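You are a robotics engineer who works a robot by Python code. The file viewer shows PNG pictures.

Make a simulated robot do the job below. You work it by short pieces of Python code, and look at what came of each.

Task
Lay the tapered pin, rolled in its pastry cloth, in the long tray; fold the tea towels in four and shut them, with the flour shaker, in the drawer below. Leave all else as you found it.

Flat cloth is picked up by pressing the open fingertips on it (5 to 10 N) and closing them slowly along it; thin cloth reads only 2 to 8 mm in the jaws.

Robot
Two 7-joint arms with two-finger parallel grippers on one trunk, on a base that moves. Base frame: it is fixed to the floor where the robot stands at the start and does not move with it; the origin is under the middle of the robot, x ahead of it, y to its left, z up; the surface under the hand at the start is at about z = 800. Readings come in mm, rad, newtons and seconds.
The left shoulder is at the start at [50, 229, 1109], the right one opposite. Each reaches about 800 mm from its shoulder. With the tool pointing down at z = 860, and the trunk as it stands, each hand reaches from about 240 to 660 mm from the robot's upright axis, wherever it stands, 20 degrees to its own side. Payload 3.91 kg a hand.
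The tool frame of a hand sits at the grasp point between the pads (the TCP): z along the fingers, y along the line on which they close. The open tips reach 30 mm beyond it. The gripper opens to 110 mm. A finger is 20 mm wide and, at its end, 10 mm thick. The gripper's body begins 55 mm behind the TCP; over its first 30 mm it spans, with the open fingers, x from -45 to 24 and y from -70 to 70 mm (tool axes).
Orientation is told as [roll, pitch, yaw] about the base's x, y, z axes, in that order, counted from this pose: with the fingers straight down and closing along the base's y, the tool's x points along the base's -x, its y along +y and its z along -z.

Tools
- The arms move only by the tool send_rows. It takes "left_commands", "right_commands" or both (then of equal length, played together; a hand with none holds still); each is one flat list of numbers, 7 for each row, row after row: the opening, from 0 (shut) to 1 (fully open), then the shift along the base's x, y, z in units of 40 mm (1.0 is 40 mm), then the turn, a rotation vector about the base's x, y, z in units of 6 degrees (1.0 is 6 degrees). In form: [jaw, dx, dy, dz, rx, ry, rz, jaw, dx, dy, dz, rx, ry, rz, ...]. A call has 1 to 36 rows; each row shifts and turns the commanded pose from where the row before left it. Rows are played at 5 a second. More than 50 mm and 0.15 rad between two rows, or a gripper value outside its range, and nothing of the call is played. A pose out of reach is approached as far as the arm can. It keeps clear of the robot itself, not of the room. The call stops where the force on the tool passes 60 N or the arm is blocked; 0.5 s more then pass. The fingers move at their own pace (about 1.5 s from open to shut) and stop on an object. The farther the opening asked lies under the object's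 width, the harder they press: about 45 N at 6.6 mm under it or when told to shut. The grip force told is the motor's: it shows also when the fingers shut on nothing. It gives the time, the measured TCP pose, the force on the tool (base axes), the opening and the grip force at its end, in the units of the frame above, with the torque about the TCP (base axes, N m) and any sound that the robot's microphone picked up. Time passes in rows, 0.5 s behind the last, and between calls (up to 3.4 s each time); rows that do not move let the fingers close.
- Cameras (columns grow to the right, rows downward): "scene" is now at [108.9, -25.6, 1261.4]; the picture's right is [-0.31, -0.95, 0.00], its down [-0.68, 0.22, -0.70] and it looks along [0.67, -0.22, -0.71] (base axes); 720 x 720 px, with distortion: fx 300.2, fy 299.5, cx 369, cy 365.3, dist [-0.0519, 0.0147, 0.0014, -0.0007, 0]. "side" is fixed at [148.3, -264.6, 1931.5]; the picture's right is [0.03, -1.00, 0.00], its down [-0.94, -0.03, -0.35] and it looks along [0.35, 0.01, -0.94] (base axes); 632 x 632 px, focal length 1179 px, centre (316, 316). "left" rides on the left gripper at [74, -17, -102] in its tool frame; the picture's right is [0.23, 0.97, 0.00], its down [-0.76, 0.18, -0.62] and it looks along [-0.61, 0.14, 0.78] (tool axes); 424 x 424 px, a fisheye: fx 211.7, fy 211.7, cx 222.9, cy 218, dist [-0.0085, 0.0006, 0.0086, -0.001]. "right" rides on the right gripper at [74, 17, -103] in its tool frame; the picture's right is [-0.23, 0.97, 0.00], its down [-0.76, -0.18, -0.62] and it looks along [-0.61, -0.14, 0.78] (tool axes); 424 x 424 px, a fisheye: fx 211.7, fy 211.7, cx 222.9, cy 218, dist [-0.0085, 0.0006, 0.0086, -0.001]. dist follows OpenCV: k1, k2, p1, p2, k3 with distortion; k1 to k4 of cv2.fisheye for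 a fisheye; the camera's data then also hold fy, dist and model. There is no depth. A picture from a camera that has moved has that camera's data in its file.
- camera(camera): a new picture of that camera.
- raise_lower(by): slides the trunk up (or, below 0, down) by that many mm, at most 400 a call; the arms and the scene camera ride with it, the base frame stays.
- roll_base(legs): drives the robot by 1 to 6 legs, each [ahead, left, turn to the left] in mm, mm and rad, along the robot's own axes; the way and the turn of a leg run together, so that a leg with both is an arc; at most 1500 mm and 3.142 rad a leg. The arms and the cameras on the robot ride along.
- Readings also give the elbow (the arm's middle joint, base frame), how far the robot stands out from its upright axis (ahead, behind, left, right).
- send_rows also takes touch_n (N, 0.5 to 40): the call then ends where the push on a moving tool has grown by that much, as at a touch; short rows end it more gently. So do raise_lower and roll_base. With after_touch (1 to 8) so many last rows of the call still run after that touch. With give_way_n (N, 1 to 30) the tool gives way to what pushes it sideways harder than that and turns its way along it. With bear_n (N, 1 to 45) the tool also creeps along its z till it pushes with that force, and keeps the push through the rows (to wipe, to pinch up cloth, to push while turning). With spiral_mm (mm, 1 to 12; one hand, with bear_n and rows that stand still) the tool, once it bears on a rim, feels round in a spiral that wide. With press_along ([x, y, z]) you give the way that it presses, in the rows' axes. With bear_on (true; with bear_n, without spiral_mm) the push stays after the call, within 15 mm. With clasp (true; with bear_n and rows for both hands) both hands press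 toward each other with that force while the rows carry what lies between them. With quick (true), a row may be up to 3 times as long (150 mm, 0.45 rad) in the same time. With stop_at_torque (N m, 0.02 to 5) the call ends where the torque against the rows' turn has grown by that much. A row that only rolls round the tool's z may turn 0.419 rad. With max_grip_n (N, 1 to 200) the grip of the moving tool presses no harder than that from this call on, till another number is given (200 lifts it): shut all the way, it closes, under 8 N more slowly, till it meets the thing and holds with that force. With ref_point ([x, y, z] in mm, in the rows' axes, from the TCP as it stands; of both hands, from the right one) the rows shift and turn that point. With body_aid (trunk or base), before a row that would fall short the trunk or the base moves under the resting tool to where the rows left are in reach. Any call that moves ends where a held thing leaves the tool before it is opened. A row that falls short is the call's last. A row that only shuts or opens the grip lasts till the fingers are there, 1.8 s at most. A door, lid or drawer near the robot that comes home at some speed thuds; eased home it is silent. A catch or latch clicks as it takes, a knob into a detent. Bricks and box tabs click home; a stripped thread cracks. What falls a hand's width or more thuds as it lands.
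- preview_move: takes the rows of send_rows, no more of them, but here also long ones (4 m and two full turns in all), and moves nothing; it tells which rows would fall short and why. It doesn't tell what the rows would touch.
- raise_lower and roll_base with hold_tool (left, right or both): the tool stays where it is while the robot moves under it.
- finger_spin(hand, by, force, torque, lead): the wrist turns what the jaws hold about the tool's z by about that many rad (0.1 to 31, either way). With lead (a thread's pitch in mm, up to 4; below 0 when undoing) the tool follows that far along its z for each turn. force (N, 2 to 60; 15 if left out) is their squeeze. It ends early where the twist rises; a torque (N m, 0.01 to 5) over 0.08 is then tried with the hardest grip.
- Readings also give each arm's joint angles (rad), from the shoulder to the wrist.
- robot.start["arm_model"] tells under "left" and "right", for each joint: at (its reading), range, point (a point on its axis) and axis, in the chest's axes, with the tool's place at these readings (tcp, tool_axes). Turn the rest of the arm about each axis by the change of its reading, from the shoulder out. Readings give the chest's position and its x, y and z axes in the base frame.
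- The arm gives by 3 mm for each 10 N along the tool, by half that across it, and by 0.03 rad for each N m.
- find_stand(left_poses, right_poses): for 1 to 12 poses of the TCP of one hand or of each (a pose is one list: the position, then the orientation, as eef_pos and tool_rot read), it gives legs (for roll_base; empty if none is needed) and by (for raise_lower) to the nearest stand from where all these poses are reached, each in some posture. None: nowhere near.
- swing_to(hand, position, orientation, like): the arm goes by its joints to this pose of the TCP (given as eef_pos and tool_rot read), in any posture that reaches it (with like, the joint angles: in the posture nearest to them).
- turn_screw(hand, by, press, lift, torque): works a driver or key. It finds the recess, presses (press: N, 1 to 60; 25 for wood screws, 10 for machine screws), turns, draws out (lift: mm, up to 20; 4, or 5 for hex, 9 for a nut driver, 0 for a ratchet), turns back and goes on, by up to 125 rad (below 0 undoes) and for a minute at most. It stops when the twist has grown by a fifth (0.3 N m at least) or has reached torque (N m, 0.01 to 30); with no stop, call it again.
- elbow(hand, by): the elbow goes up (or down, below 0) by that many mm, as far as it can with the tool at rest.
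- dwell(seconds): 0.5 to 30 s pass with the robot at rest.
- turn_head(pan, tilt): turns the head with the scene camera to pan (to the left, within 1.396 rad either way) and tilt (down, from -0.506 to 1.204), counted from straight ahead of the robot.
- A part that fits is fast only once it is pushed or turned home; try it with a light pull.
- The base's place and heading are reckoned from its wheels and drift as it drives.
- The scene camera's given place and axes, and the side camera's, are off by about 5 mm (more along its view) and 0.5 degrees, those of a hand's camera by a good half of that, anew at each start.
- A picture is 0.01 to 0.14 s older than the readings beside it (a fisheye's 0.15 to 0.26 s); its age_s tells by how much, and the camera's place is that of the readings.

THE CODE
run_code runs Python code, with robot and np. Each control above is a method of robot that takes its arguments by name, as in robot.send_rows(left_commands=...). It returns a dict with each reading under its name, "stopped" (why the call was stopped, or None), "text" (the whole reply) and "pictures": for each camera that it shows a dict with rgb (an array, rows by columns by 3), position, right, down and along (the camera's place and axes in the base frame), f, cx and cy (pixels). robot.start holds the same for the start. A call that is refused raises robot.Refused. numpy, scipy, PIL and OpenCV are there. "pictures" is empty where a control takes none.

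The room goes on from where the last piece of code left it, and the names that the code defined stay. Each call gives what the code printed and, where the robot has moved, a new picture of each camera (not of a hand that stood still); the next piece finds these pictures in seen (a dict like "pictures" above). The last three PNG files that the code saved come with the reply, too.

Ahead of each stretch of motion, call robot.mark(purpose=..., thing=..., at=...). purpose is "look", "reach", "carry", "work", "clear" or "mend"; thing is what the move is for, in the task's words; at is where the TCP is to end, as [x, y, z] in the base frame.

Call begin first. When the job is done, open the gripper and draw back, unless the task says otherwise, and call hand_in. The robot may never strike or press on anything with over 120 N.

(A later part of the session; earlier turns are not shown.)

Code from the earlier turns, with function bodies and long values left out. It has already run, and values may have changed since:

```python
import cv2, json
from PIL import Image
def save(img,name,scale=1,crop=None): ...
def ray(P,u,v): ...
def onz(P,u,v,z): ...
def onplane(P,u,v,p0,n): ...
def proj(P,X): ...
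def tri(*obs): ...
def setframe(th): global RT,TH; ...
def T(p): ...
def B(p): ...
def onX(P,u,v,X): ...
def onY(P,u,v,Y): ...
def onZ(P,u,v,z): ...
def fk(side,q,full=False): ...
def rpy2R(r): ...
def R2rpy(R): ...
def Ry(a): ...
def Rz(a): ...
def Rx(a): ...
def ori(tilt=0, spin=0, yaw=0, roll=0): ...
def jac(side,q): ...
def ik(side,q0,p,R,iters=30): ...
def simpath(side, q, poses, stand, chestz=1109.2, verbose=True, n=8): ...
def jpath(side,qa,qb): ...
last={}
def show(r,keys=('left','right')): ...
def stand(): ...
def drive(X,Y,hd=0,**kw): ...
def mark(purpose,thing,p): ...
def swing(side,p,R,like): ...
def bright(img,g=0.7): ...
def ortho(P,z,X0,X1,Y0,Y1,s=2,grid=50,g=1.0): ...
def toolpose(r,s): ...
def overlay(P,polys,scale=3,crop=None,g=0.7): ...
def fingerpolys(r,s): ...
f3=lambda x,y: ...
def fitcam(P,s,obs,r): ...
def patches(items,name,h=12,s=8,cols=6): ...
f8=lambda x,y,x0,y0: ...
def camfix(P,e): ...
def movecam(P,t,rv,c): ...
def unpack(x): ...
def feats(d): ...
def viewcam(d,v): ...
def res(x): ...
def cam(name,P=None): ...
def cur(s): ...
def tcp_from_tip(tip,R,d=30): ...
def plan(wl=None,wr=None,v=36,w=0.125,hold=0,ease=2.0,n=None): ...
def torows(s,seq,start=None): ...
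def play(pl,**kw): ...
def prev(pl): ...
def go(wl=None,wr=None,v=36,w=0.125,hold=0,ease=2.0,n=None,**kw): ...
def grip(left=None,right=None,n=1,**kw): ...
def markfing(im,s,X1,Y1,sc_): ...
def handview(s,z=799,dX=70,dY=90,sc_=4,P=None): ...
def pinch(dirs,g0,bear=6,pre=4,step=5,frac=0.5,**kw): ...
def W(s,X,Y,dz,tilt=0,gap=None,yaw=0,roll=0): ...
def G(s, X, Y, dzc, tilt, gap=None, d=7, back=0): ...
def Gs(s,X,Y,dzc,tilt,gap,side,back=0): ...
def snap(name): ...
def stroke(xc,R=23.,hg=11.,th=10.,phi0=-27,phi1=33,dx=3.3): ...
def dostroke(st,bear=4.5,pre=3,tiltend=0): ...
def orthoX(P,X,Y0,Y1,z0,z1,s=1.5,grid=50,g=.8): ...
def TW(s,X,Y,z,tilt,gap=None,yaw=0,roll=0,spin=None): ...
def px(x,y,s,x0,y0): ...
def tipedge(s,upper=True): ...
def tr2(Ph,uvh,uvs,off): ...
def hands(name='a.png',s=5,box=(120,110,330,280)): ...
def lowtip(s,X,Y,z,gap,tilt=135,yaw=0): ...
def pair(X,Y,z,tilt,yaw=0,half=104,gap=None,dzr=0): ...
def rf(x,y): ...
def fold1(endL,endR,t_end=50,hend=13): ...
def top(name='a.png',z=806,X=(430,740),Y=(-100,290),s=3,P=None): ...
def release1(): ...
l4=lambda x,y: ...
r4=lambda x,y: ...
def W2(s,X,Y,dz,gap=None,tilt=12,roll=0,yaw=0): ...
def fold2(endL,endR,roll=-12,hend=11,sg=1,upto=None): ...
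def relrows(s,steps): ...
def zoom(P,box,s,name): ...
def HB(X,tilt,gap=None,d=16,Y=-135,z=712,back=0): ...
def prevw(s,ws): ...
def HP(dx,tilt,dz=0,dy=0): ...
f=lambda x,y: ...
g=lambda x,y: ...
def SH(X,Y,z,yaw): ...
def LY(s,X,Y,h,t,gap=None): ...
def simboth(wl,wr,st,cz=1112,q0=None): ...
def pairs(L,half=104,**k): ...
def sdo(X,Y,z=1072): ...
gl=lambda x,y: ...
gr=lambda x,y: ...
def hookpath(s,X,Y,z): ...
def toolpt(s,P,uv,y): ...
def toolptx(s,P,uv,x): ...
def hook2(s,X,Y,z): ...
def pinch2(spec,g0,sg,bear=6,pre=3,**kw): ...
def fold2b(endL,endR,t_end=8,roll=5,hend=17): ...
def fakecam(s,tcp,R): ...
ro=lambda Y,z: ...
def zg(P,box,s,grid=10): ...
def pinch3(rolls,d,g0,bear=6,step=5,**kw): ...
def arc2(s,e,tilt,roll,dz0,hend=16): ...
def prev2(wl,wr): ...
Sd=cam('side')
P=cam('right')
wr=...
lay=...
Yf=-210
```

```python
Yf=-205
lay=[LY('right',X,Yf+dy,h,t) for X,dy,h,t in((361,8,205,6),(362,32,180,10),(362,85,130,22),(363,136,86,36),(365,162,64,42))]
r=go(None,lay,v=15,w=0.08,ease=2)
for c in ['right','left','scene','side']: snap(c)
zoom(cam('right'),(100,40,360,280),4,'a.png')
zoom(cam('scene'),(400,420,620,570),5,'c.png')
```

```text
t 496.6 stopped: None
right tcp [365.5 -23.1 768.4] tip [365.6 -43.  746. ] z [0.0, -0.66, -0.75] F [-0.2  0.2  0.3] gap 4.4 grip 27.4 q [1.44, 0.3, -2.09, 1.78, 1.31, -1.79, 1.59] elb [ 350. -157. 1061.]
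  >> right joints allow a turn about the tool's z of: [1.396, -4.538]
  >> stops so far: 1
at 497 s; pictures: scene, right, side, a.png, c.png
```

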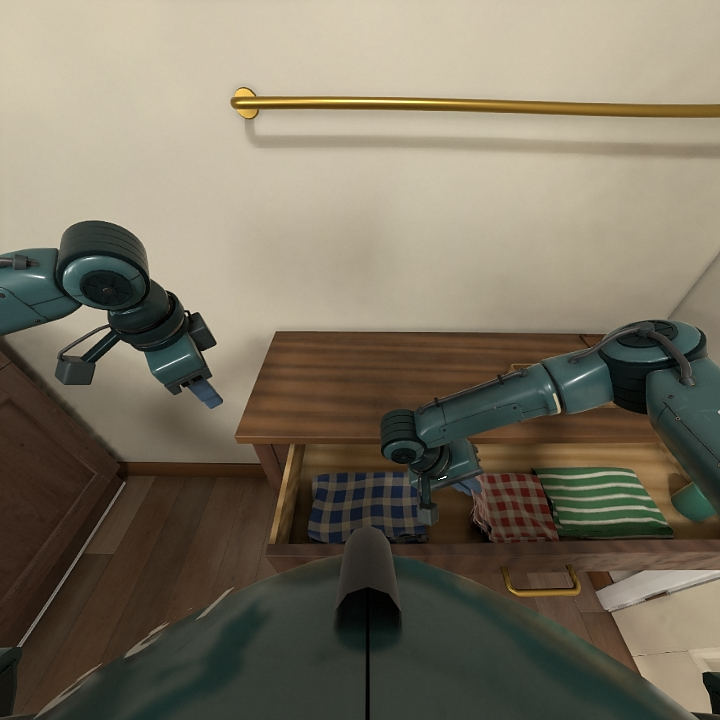

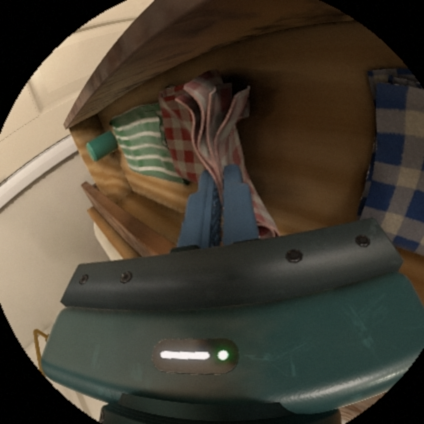

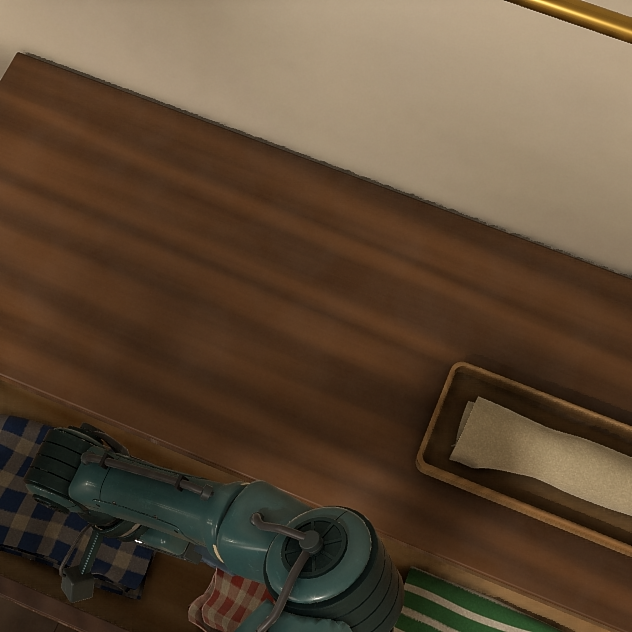

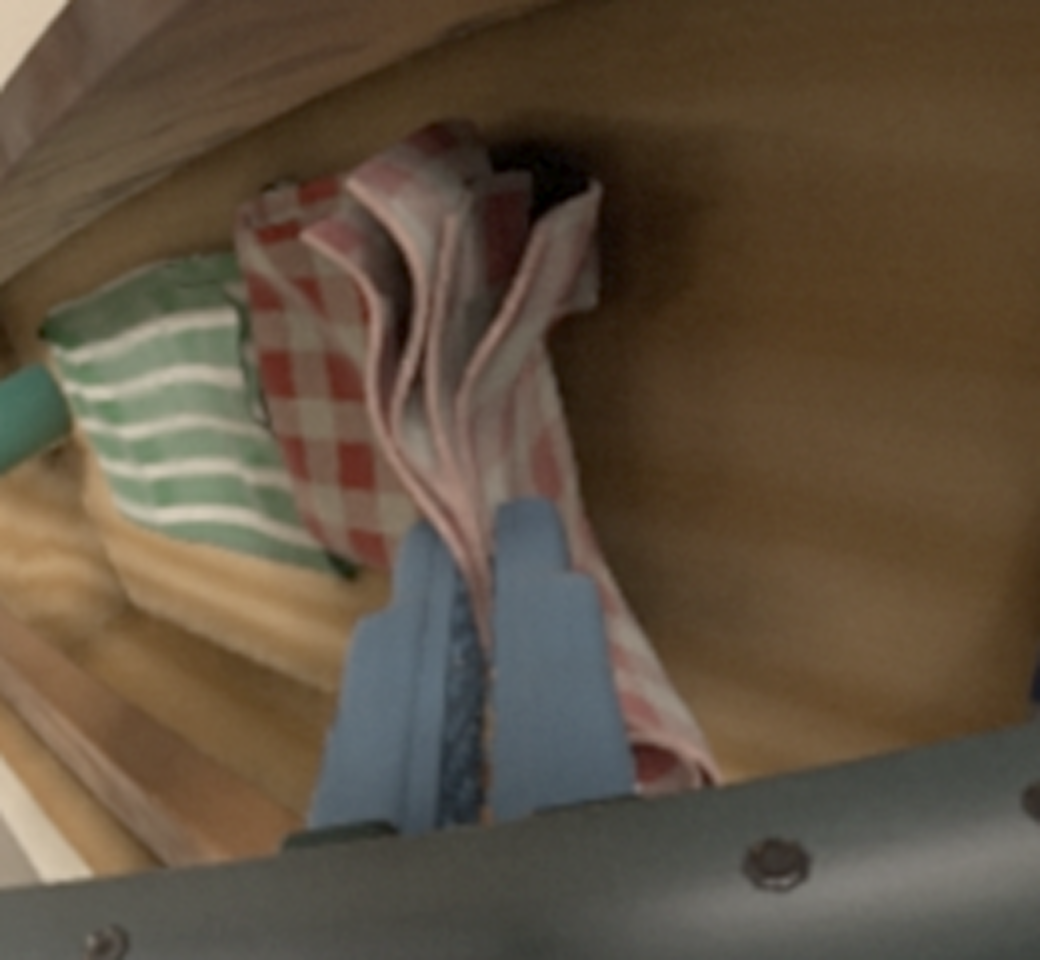

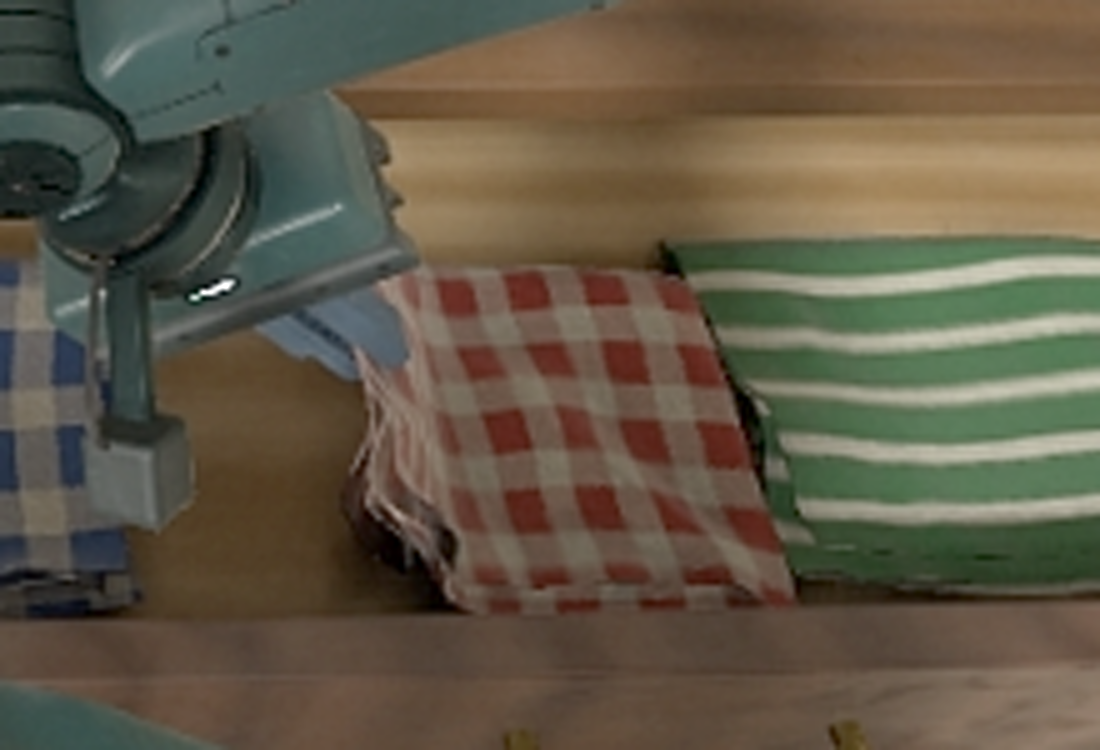

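```python
lay=[LY('right',X,Yf+dy,h,t) for X,dy,h,t in((368,179,46,43),(372,193,25,43),(374,201,10,42))]
r=go(None,lay,v=9,w=0.08,ease=1.5,touch_n=3)
for c in ['right','scene','side']: snap(c)
Image.fromarray(cv2.resize(bright(cam('right')['rgb'],.65)[40:280,100:360],None,fx=4,fy=4,interpolation=cv2.INTER_CUBIC)).save('a.png')
zoom(cam('scene'),(380,420,600,570),5,'c.png')
```

```text
t 500.2 stopped: None
right tcp [374.3  16.4 714.3] tip [374.2  -3.9 692.1] z [-0.0, -0.67, -0.74] F [-0.  -0.2  0.3] gap 4.4 grip 26.6 q [1.3, 0.14, -2.1, 1.52, 1.27, -1.76, 1.55] elb [ 349. -107. 1018.]
  >> right joints allow a turn about the tool's z of: [1.571, -4.538]
  >> stops so far: 1
at 500 s; pictures: scene, right, side, a.png, c.png
```

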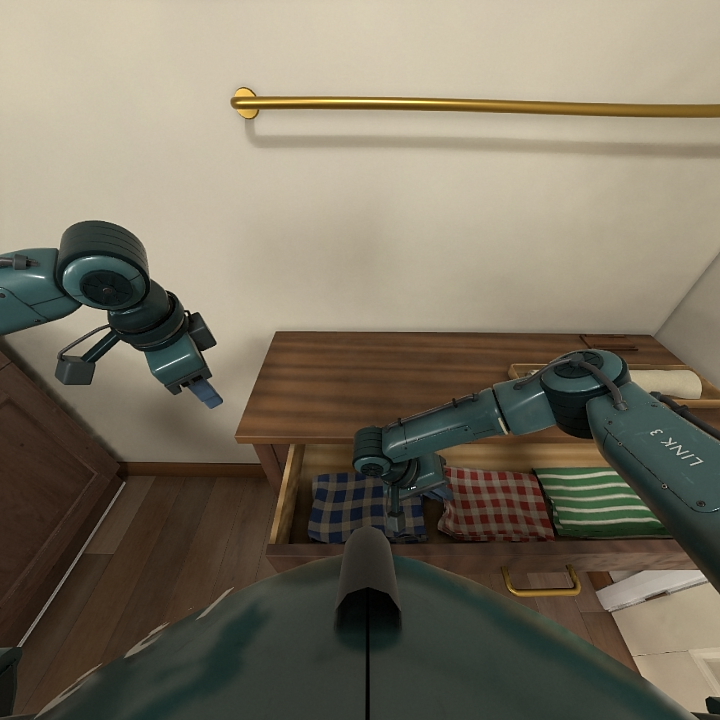

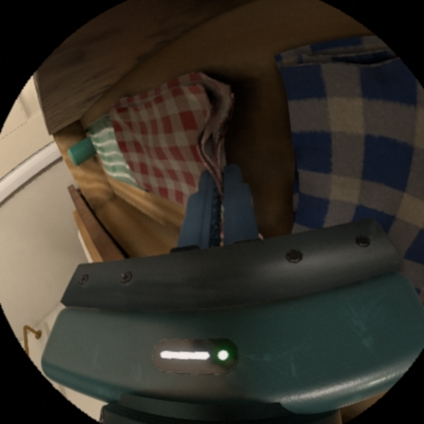

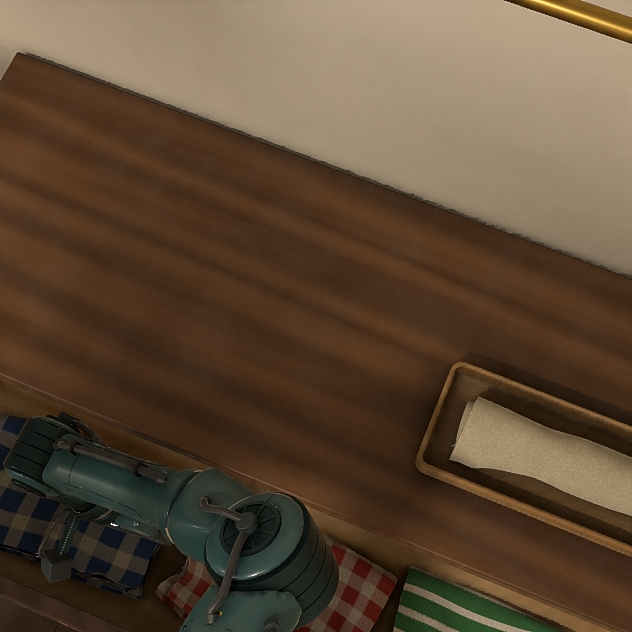

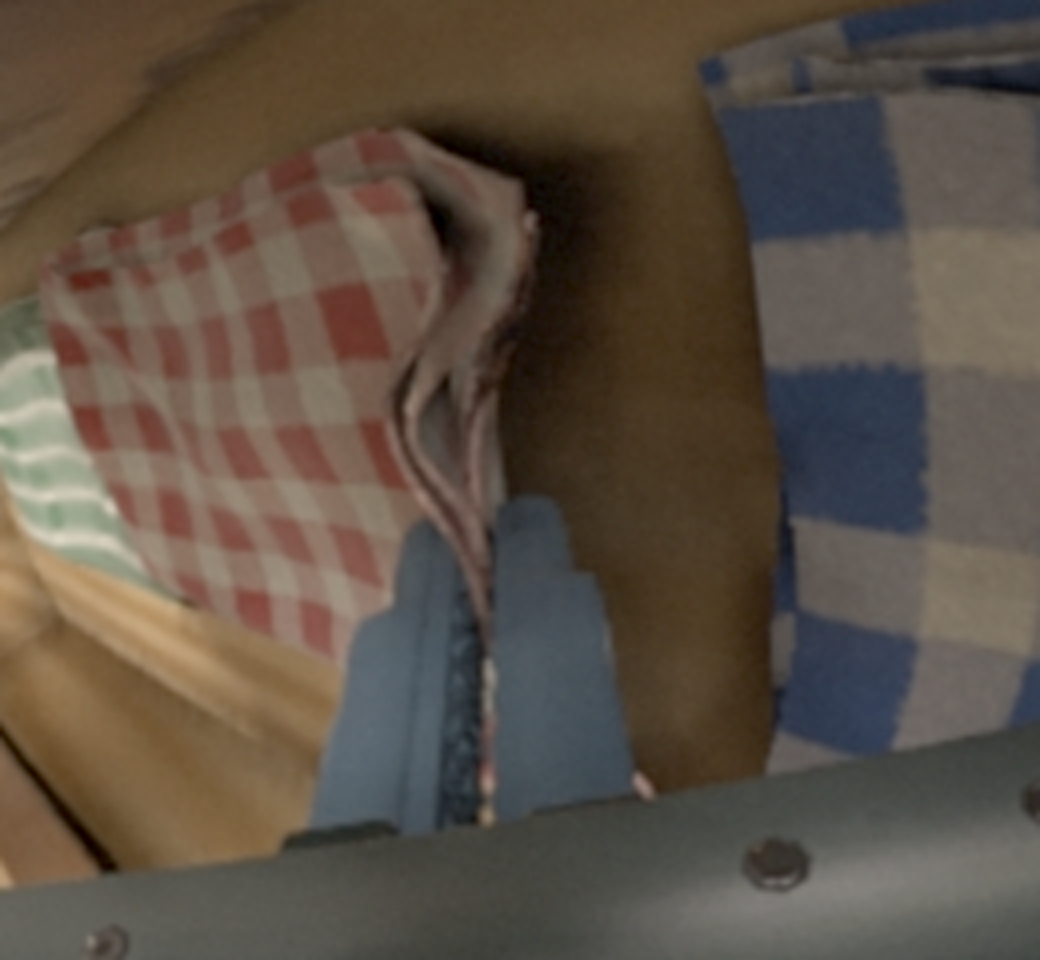

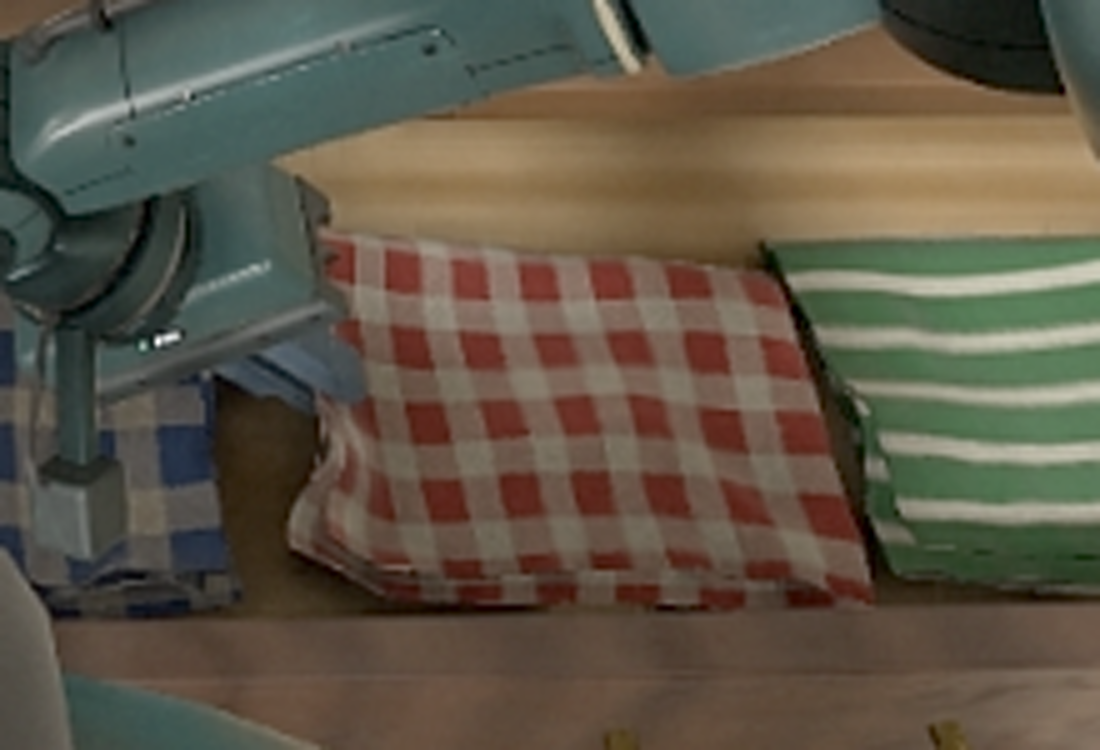

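```python
p,R=cur('right'); up=R[:,1]*np.sign(R[2,1])
mark('clear','red tea towel: let go in the drawer',TW('right',374,25,870,40,26,yaw=-90)[0])
go(None,[(p+8*up+[0,2,-1],R,20)],n=2,ease=.1,hold=1)
p,R=cur('right'); t=p+30*R[:,2]
r=go(None,[TW('right',374,t[1]+18,t[2]+11,43,22,yaw=-90),TW('right',374,t[1]+34,t[2]+34,41,24,yaw=-90),TW('right',372,t[1]+38,t[2]+52,38,26,yaw=-90)],v=12,ease=1.5)
r=show(robot.raise_lower(by=120))
for c in ['right','scene','side']: snap(c)
P=cam('right'); Image.fromarray(ortho(P,682,270,470,-260,80,3.5,grid=20,g=.6)).save('a.png')
zoom(cam('scene'),(280,450,720,660),3,'c.png')
```

```text
t 500.9 stopped: None
right tcp [374.3  12.  718.9] tip [374.3  -8.2 696.7] z [-0.0, -0.67, -0.74] F [-0.3  0.1  0.4] gap 20.4 grip 0.1 q [1.31, 0.15, -2.1, 1.54, 1.27, -1.76, 1.55] elb [ 349. -112. 1021.]
  >> right joints allow a turn about the tool's z of: [1.571, -4.538]
  >> stops so far: 1
t 503.5 stopped: None
right tcp [371.7  49.2 771.5] tip [371.7  30.8 747.8] z [0.0, -0.61, -0.79] F [-0.5 -0.1  0.5] gap 24.4 grip 0.0 q [1.4, 0.14, -1.99, 1.64, 1.36, -1.81, 1.58] elb [ 356. -107. 1049.]
  >> right joints allow a turn about the tool's z of: [1.396, -4.538]
  >> stops so far: 1
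t 505.6 stopped: None
left tcp [ 413.   380.1 1103.1] tip [ 420.4  380.  1074. ] z [0.25, -0.0, -0.97] F [0.6 0.2 0.4] gap 50.0 grip 0.0 q [1.62, 1.07, -1.42, 2.17, 1.48, -1.6, 0.14] elb [ 217.  638. 1241.]
right tcp [371.7  48.9 890.8] tip [371.7  30.5 867.1] z [0.0, -0.61, -0.79] F [-0.4 -0.1  0.5] gap 24.4 grip 0.1 q [1.4, 0.14, -2.0, 1.64, 1.36, -1.8, 1.58] elb [ 357. -106. 1169.]
  >> stops so far: 1
at 506 s; pictures: scene, right, left, side, a.png, c.png
```

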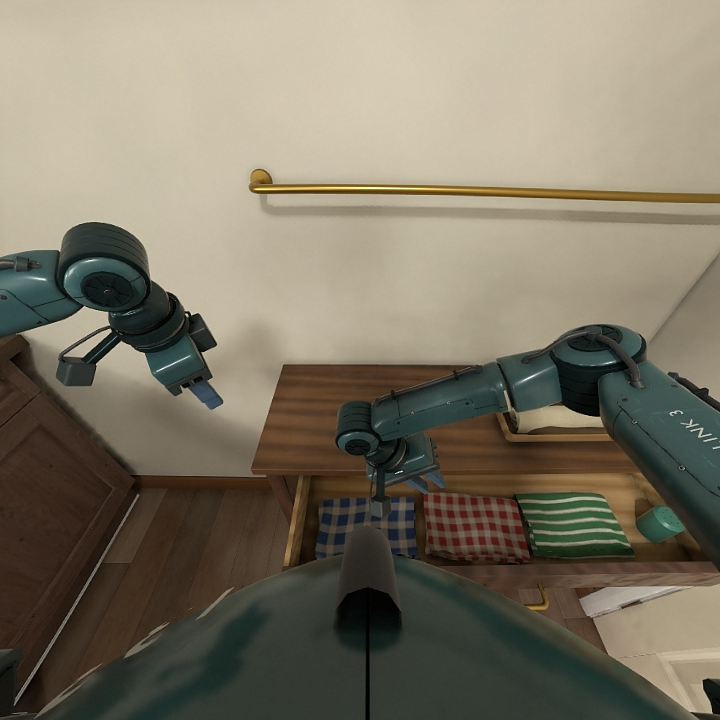

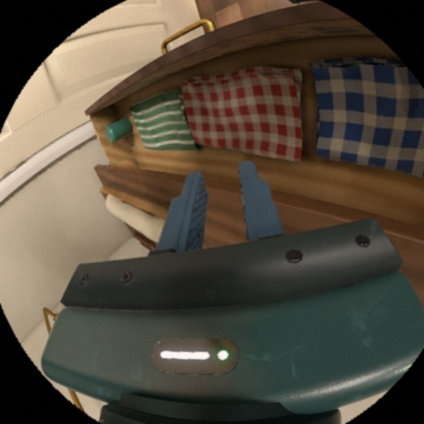

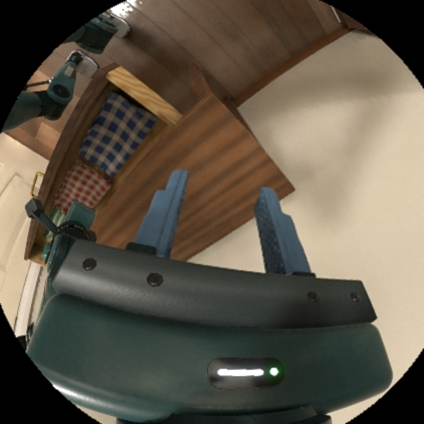

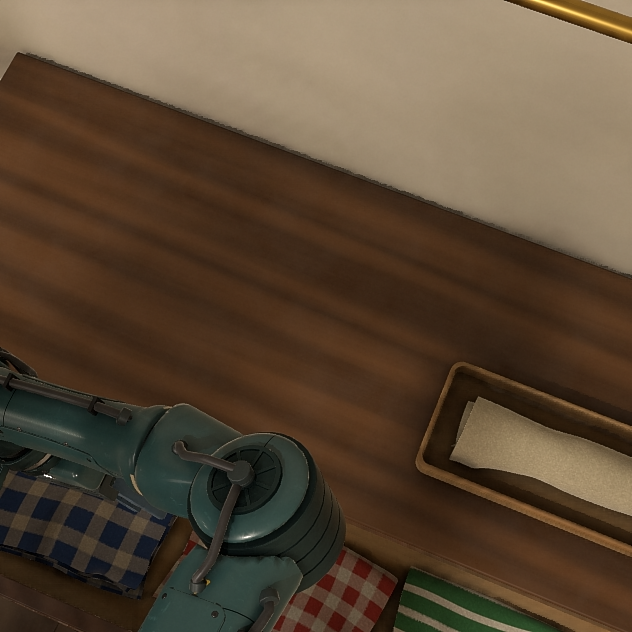

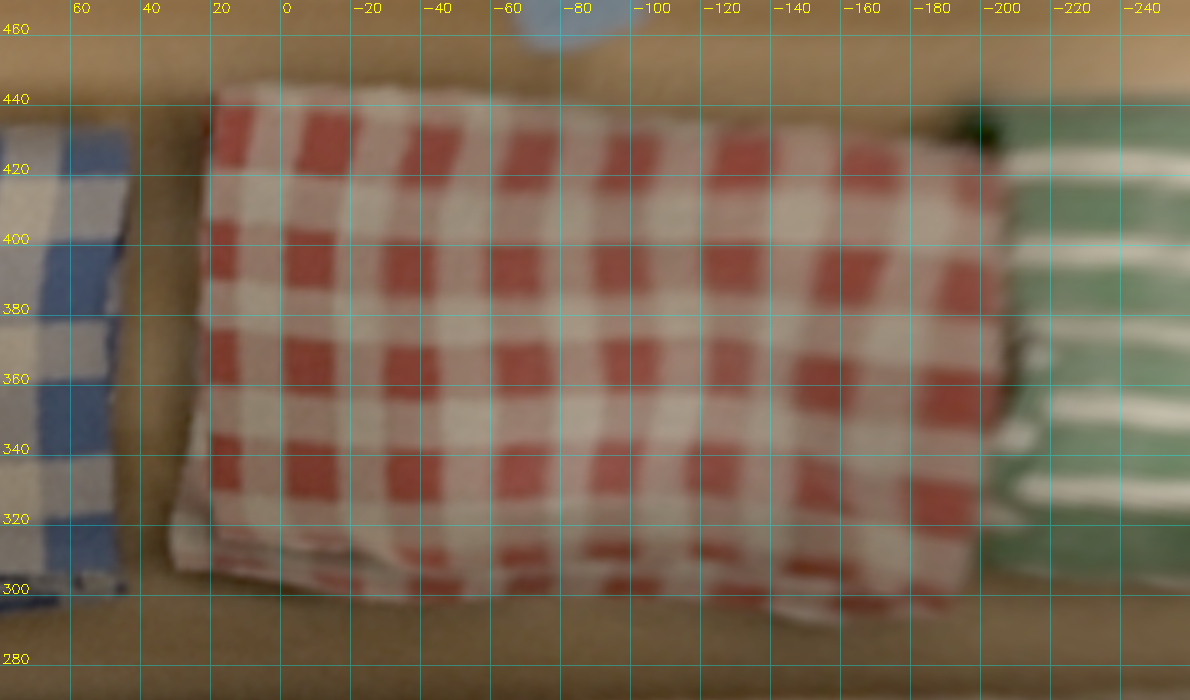

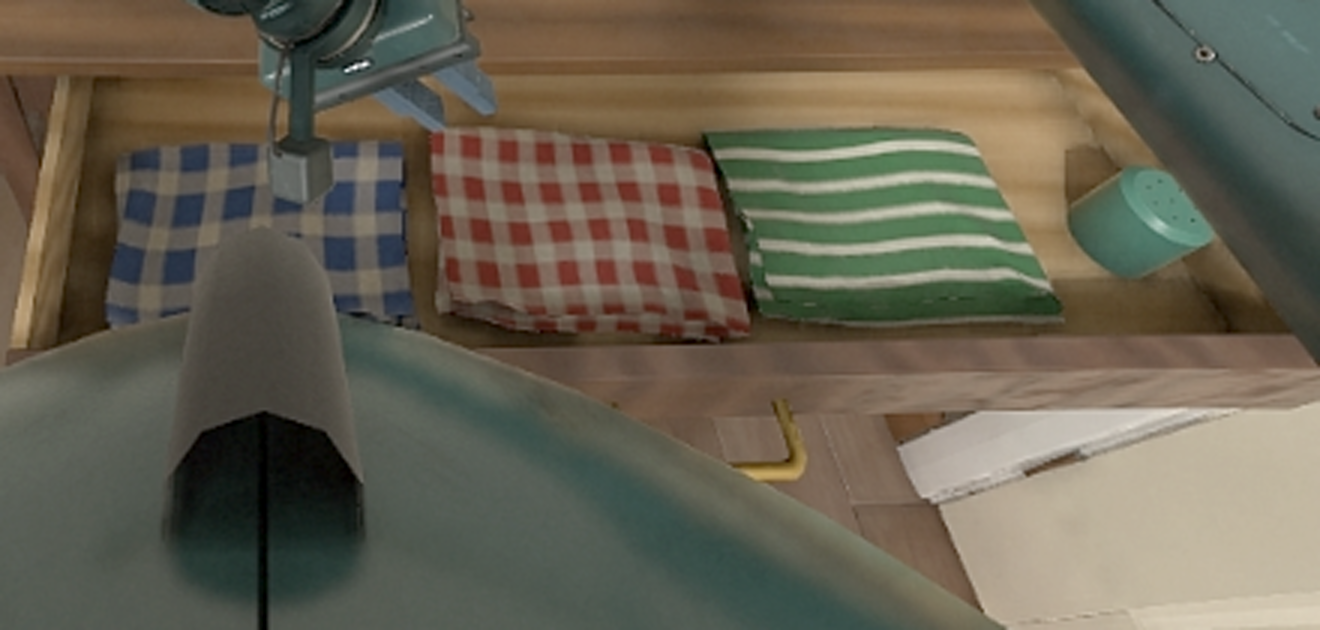

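```python
S=cam('scene'); P=cam('right')
Image.fromarray(np.hstack([zg(P,(80,95,150,165),10),zg(S,(625,485,695,555),10)])).save('a.png')
Image.fromarray(np.hstack([zg(P,(150,5,230,65),10),zg(S,(480,570,560,630),10)])).save('b.png')
wr=[TW('right',330,-30,860,28,26,yaw=-60),TW('right',250,-105,828,14,26,yaw=-20),HB(217.5,12,26,Y=-132,z=712,back=85)]
push=[HB(217.5,13,26,Y=-132),HB(275,28,26,Y=-132),HB(335,45,26,Y=-132),HB(380,58,26,Y=-132),HB(433,58,26,Y=-132)]
print(last['chest position'])
prevw('right',wr+push)
o=simpath('right',np.array(last['right_joint angles']),[(p,R) for p,R,g in wr+push],stand(),last['chest position'][2])
```

```text
[53.1, 136.4, 1230.3]
every row is in reach
[323. -18. 886.] q [1.51, 0.43, -2.19, 2.17, 1.02, -1.56, 1.38] err 0.0 jump 0.08 elbow [ 340. -195. 1202.] wrist [ 278.   59. 1054.]
[ 243. -103.  857.] q [1.54, 0.98, -2.55, 2.47, 0.46, -1.17, 0.64] err 0.0 jump 0.14 elbow [ 233. -334. 1209.] wrist [ 200.  -87. 1041.]
[ 197. -132.  809.] q [1.25, 1.22, -2.48, 2.38, 0.18, -1.0, 0.18] err 0.0 jump 0.06 elbow [ 159. -370. 1178.] wrist [ 157. -132.  995.]
[ 214. -132.  726.] q [0.92, 1.07, -2.24, 2.07, 0.11, -0.89, 0.24] err 0.0 jump 0.05 elbow [ 175. -347. 1121.] wrist [ 172. -132.  911.]
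[ 268. -132.  724.] q [0.76, 1.06, -2.06, 1.99, -0.19, -0.93, 0.36] err 0.0 jump 0.04 elbow [ 161. -345. 1104.] wrist [ 179. -132.  892.]
[ 325. -132.  722.] q [0.63, 1.0, -1.92, 1.84, -0.54, -0.98, 0.54] err 0.0 jump 0.04 elbow [ 156. -333. 1077.] wrist [ 191. -132.  856.]
[ 368. -132.  719.] q [0.55, 0.91, -1.84, 1.66, -0.79, -1.03, 0.69] err 0.0 jump 0.03 elbow [ 157. -316. 1053.] wrist [ 207. -132.  820.]
[ 421. -132.  719.] q [0.61, 0.86, -1.77, 1.56, -0.72, -0.91, 0.65] err 0.0 jump 0.02 elbow [ 173. -305. 1050.] wrist [ 260. -132.  820.]
at 506 s; pictures: scene, side, a.png, b.png
```

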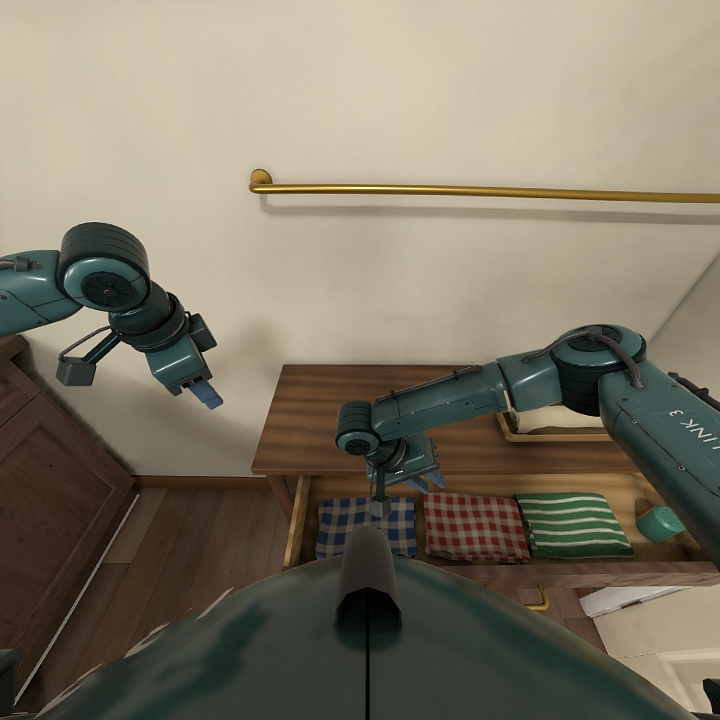

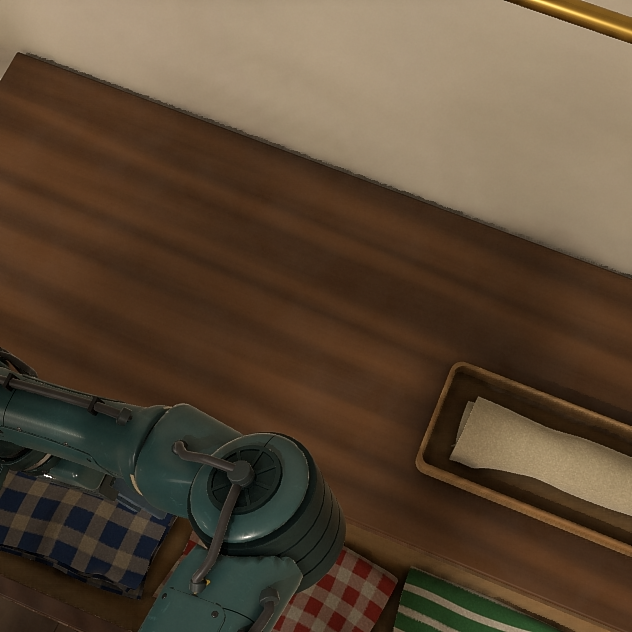

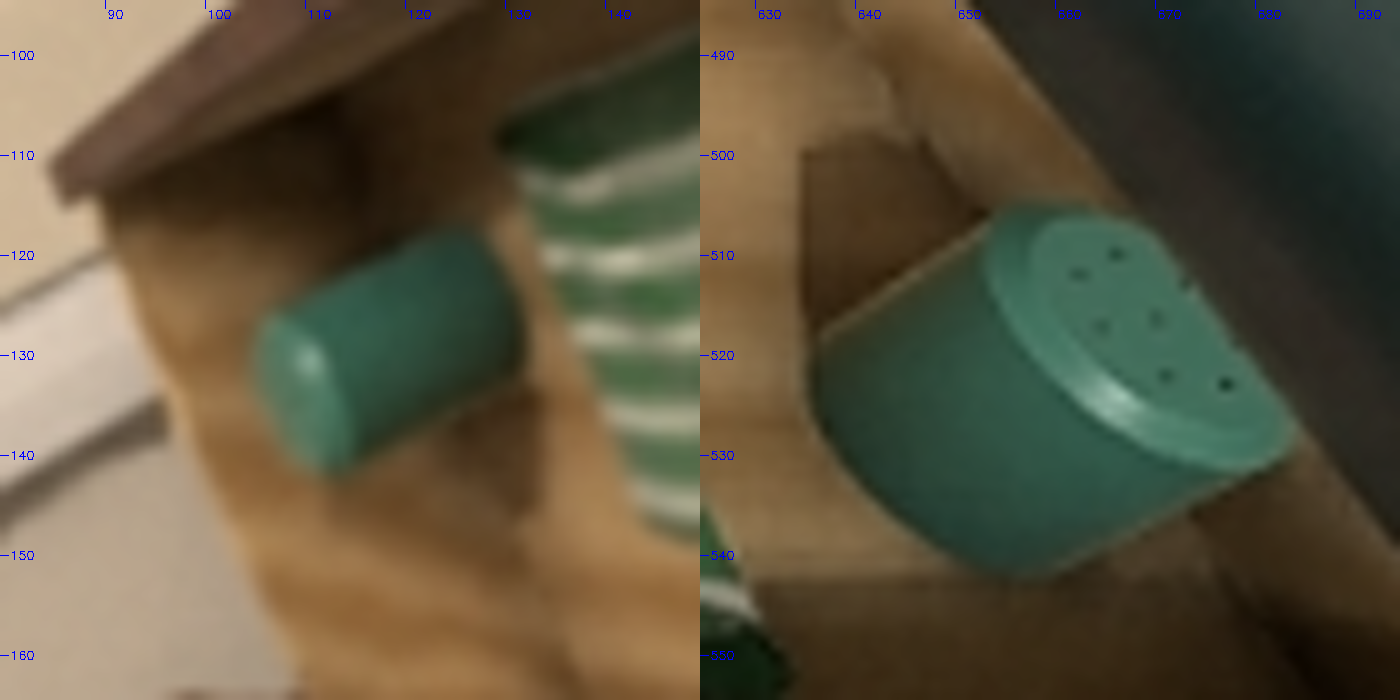

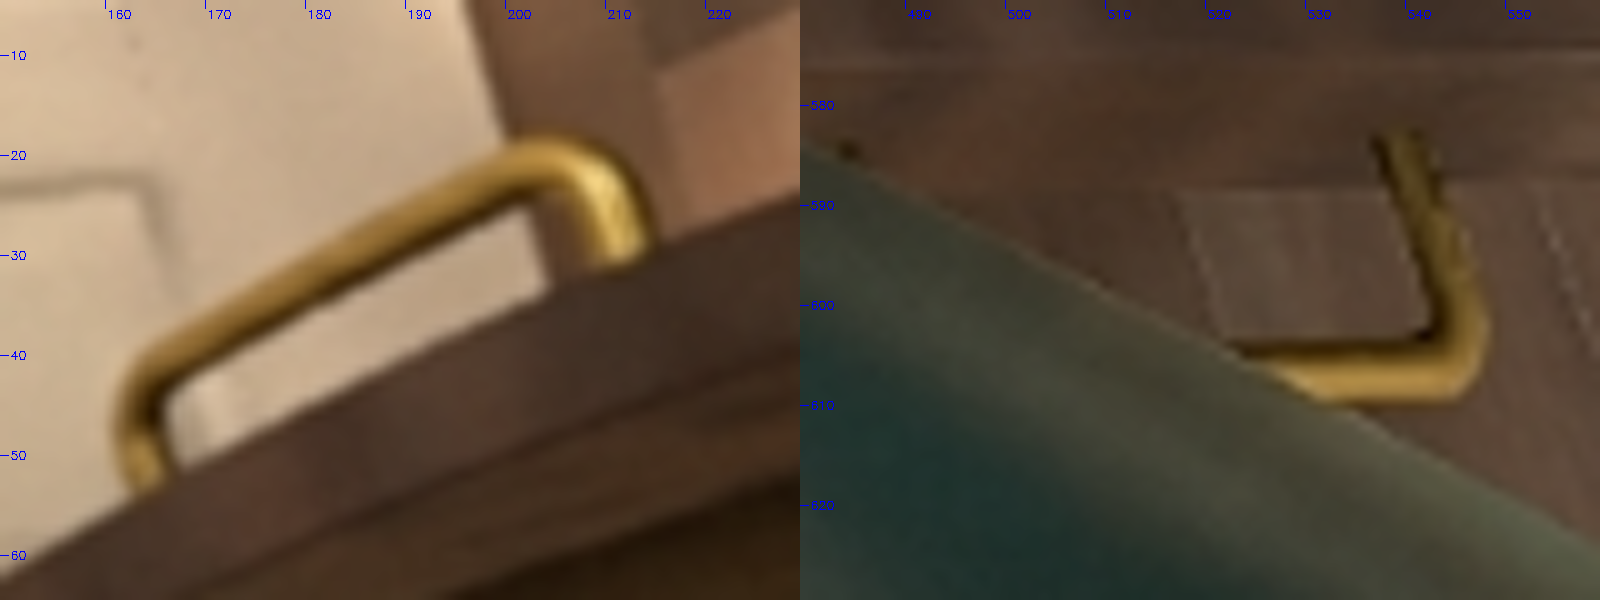

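```python
X,e=tri((P,108.5,135),(S,670,516.5)); print('shaker top',T(X).round(1),e)
print('side wall top at Y=-556',onY(P,95.5,134,-556).round(), 'table underside edge',onX(P,125,167,445).round())
X,e=tri((P,163,42.5),(S,545.5,606)); print('handle right corner',T(X).round(1),e)
print('bar',onZ(P,185,31,710).round(1),onZ(P,207,20,710).round(1),onZ(P,163,43,710).round(1))
wr=[TW('right',335,-30,850,26,26,yaw=-60),TW('right',262,-105,815,10,26,yaw=-20),HB(218,9,26,Y=-130,z=712,back=80)]
o=simpath('right',np.array(last['right_joint angles']),[(p,R) for p,R,g in wr],stand(),last['chest position'][2])
```

```text
shaker top [ 364.4 -517.2  734.3] [0.9, 0.9]
side wall top at Y=-556 [ 343. -556.  759.] table underside edge [ 445. -383.  776.]
handle right corner [ 215.7 -184.9  706.1] [4.2, 4.2]
bar [ 215.1 -119.8  710. ] [214.1 -74.1 710. ] [ 215.3 -176.5  710. ]
[328. -19. 877.] q [1.49, 0.45, -2.19, 2.14, 1.0, -1.52, 1.34] err 0.0 jump 0.07 elbow [ 336. -203. 1197.] wrist [ 287.   54. 1048.]
[ 257. -103.  845.] q [1.53, 1.0, -2.48, 2.38, 0.59, -1.07, 0.52] err 0.0 jump 0.14 elbow [ 231. -336. 1207.] wrist [ 226.  -92. 1032.]
[ 203. -130.  805.] q [1.25, 1.2, -2.43, 2.35, 0.31, -0.98, 0.11] err 0.0 jump 0.05 elbow [ 166. -367. 1177.] wrist [ 174. -130.  993.]
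at 506 s; pictures: none, as the robot has not moved
```

```python
wr[-1]=HB(216,9,26,Y=-128,z=712,back=78)
mark('reach','drawer handle',HB(216,12,26,Y=-128)[0])
r=go(None,wr,v=20,w=0.1,ease=3)
for c in ['right','scene']: snap(c)
P=cam('right')
Image.fromarray(markfing(ortho(P,710,160,290,-220,-40,6,grid=10,g=.8),'right',290,-40,6)).save('a.png')
```

```text
t 510.1 stopped: None
right tcp [ 202.1 -128.4  803.6] tip [ 206.7 -128.5  774. ] z [0.15, -0.0, -0.99] F [-0.4  0.   0.8] gap 24.4 grip 0.0 q [0.98, 1.27, -2.13, 2.36, 0.33, -1.02, -0.01] elb [ 137. -374. 1161.]
  >> right joints allow a turn about the tool's z of: [3.142, -3.142]
  >> stops so far: 1
at 510 s; pictures: scene, right, side, a.png
```

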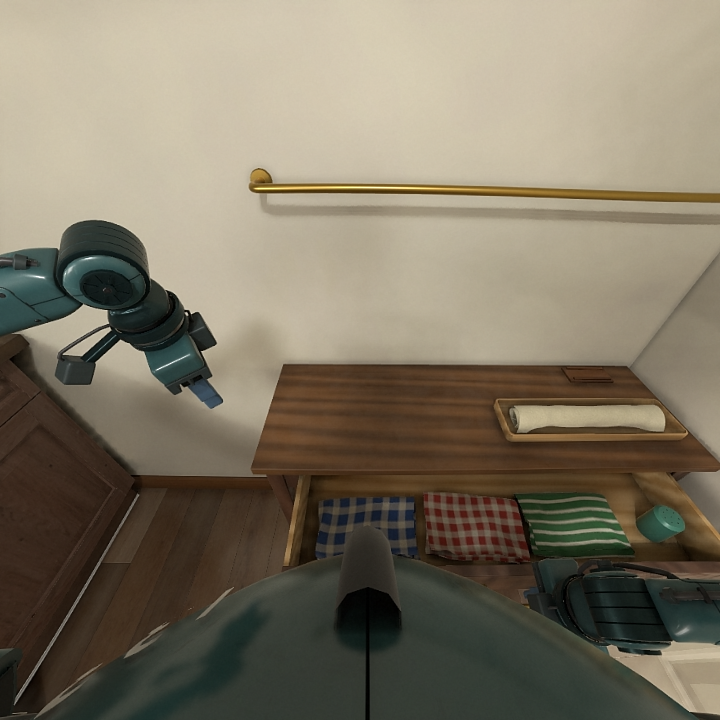

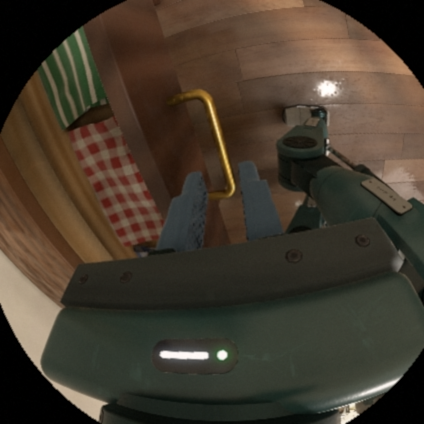

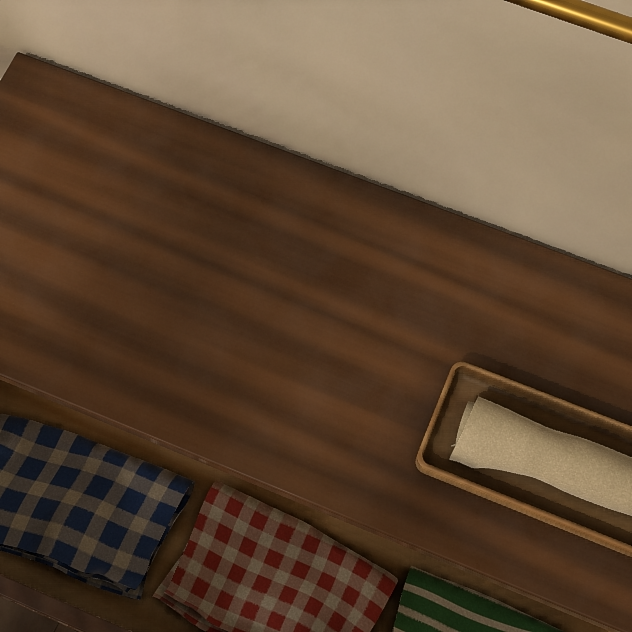

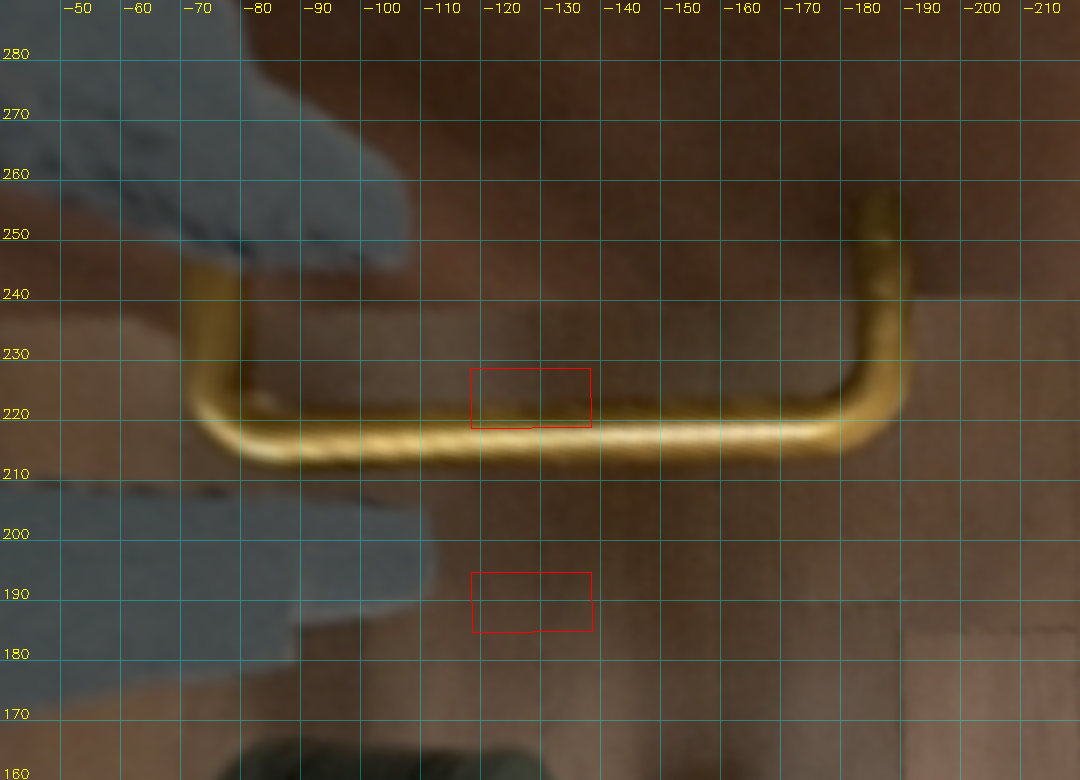

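```python
r=go(None,[HB(217.5,11,26,Y=-131,back=34),HB(217.5,12,26,Y=-131,z=710)],v=13,w=0.06,ease=2)
r=grip(right=0,n=5,max_grip_n=35)
P=snap('right'); zoom(P,(110,60,340,280),4,'a.png')
```

```text
t 512.2 stopped: None
right tcp [ 214.9 -130.5  723.9] tip [ 221.3 -130.4  694.6] z [0.21, 0.0, -0.98] F [-0.4  0.4  0.4] gap 24.4 grip 0.1 q [0.81, 1.1, -2.1, 2.07, 0.15, -0.89, 0.15] elb [ 160. -351. 1115.]
  >> right joints allow a turn about the tool's z of: [4.712, -3.491]
  >> stops so far: 1
t 513.9 stopped: None
right tcp [ 214.7 -130.5  723.8] tip [ 221.1 -130.4  694.5] z [0.21, 0.0, -0.98] F [-0.1  0.1  0.8] gap 9.6 grip 30.8 q [0.81, 1.1, -2.1, 2.07, 0.15, -0.89, 0.13] elb [ 160. -350. 1115.]
  >> right joints allow a turn about the tool's z of: [4.712, -3.491]
  >> stops so far: 1
at 514 s; pictures: scene, right, side, a.png
```

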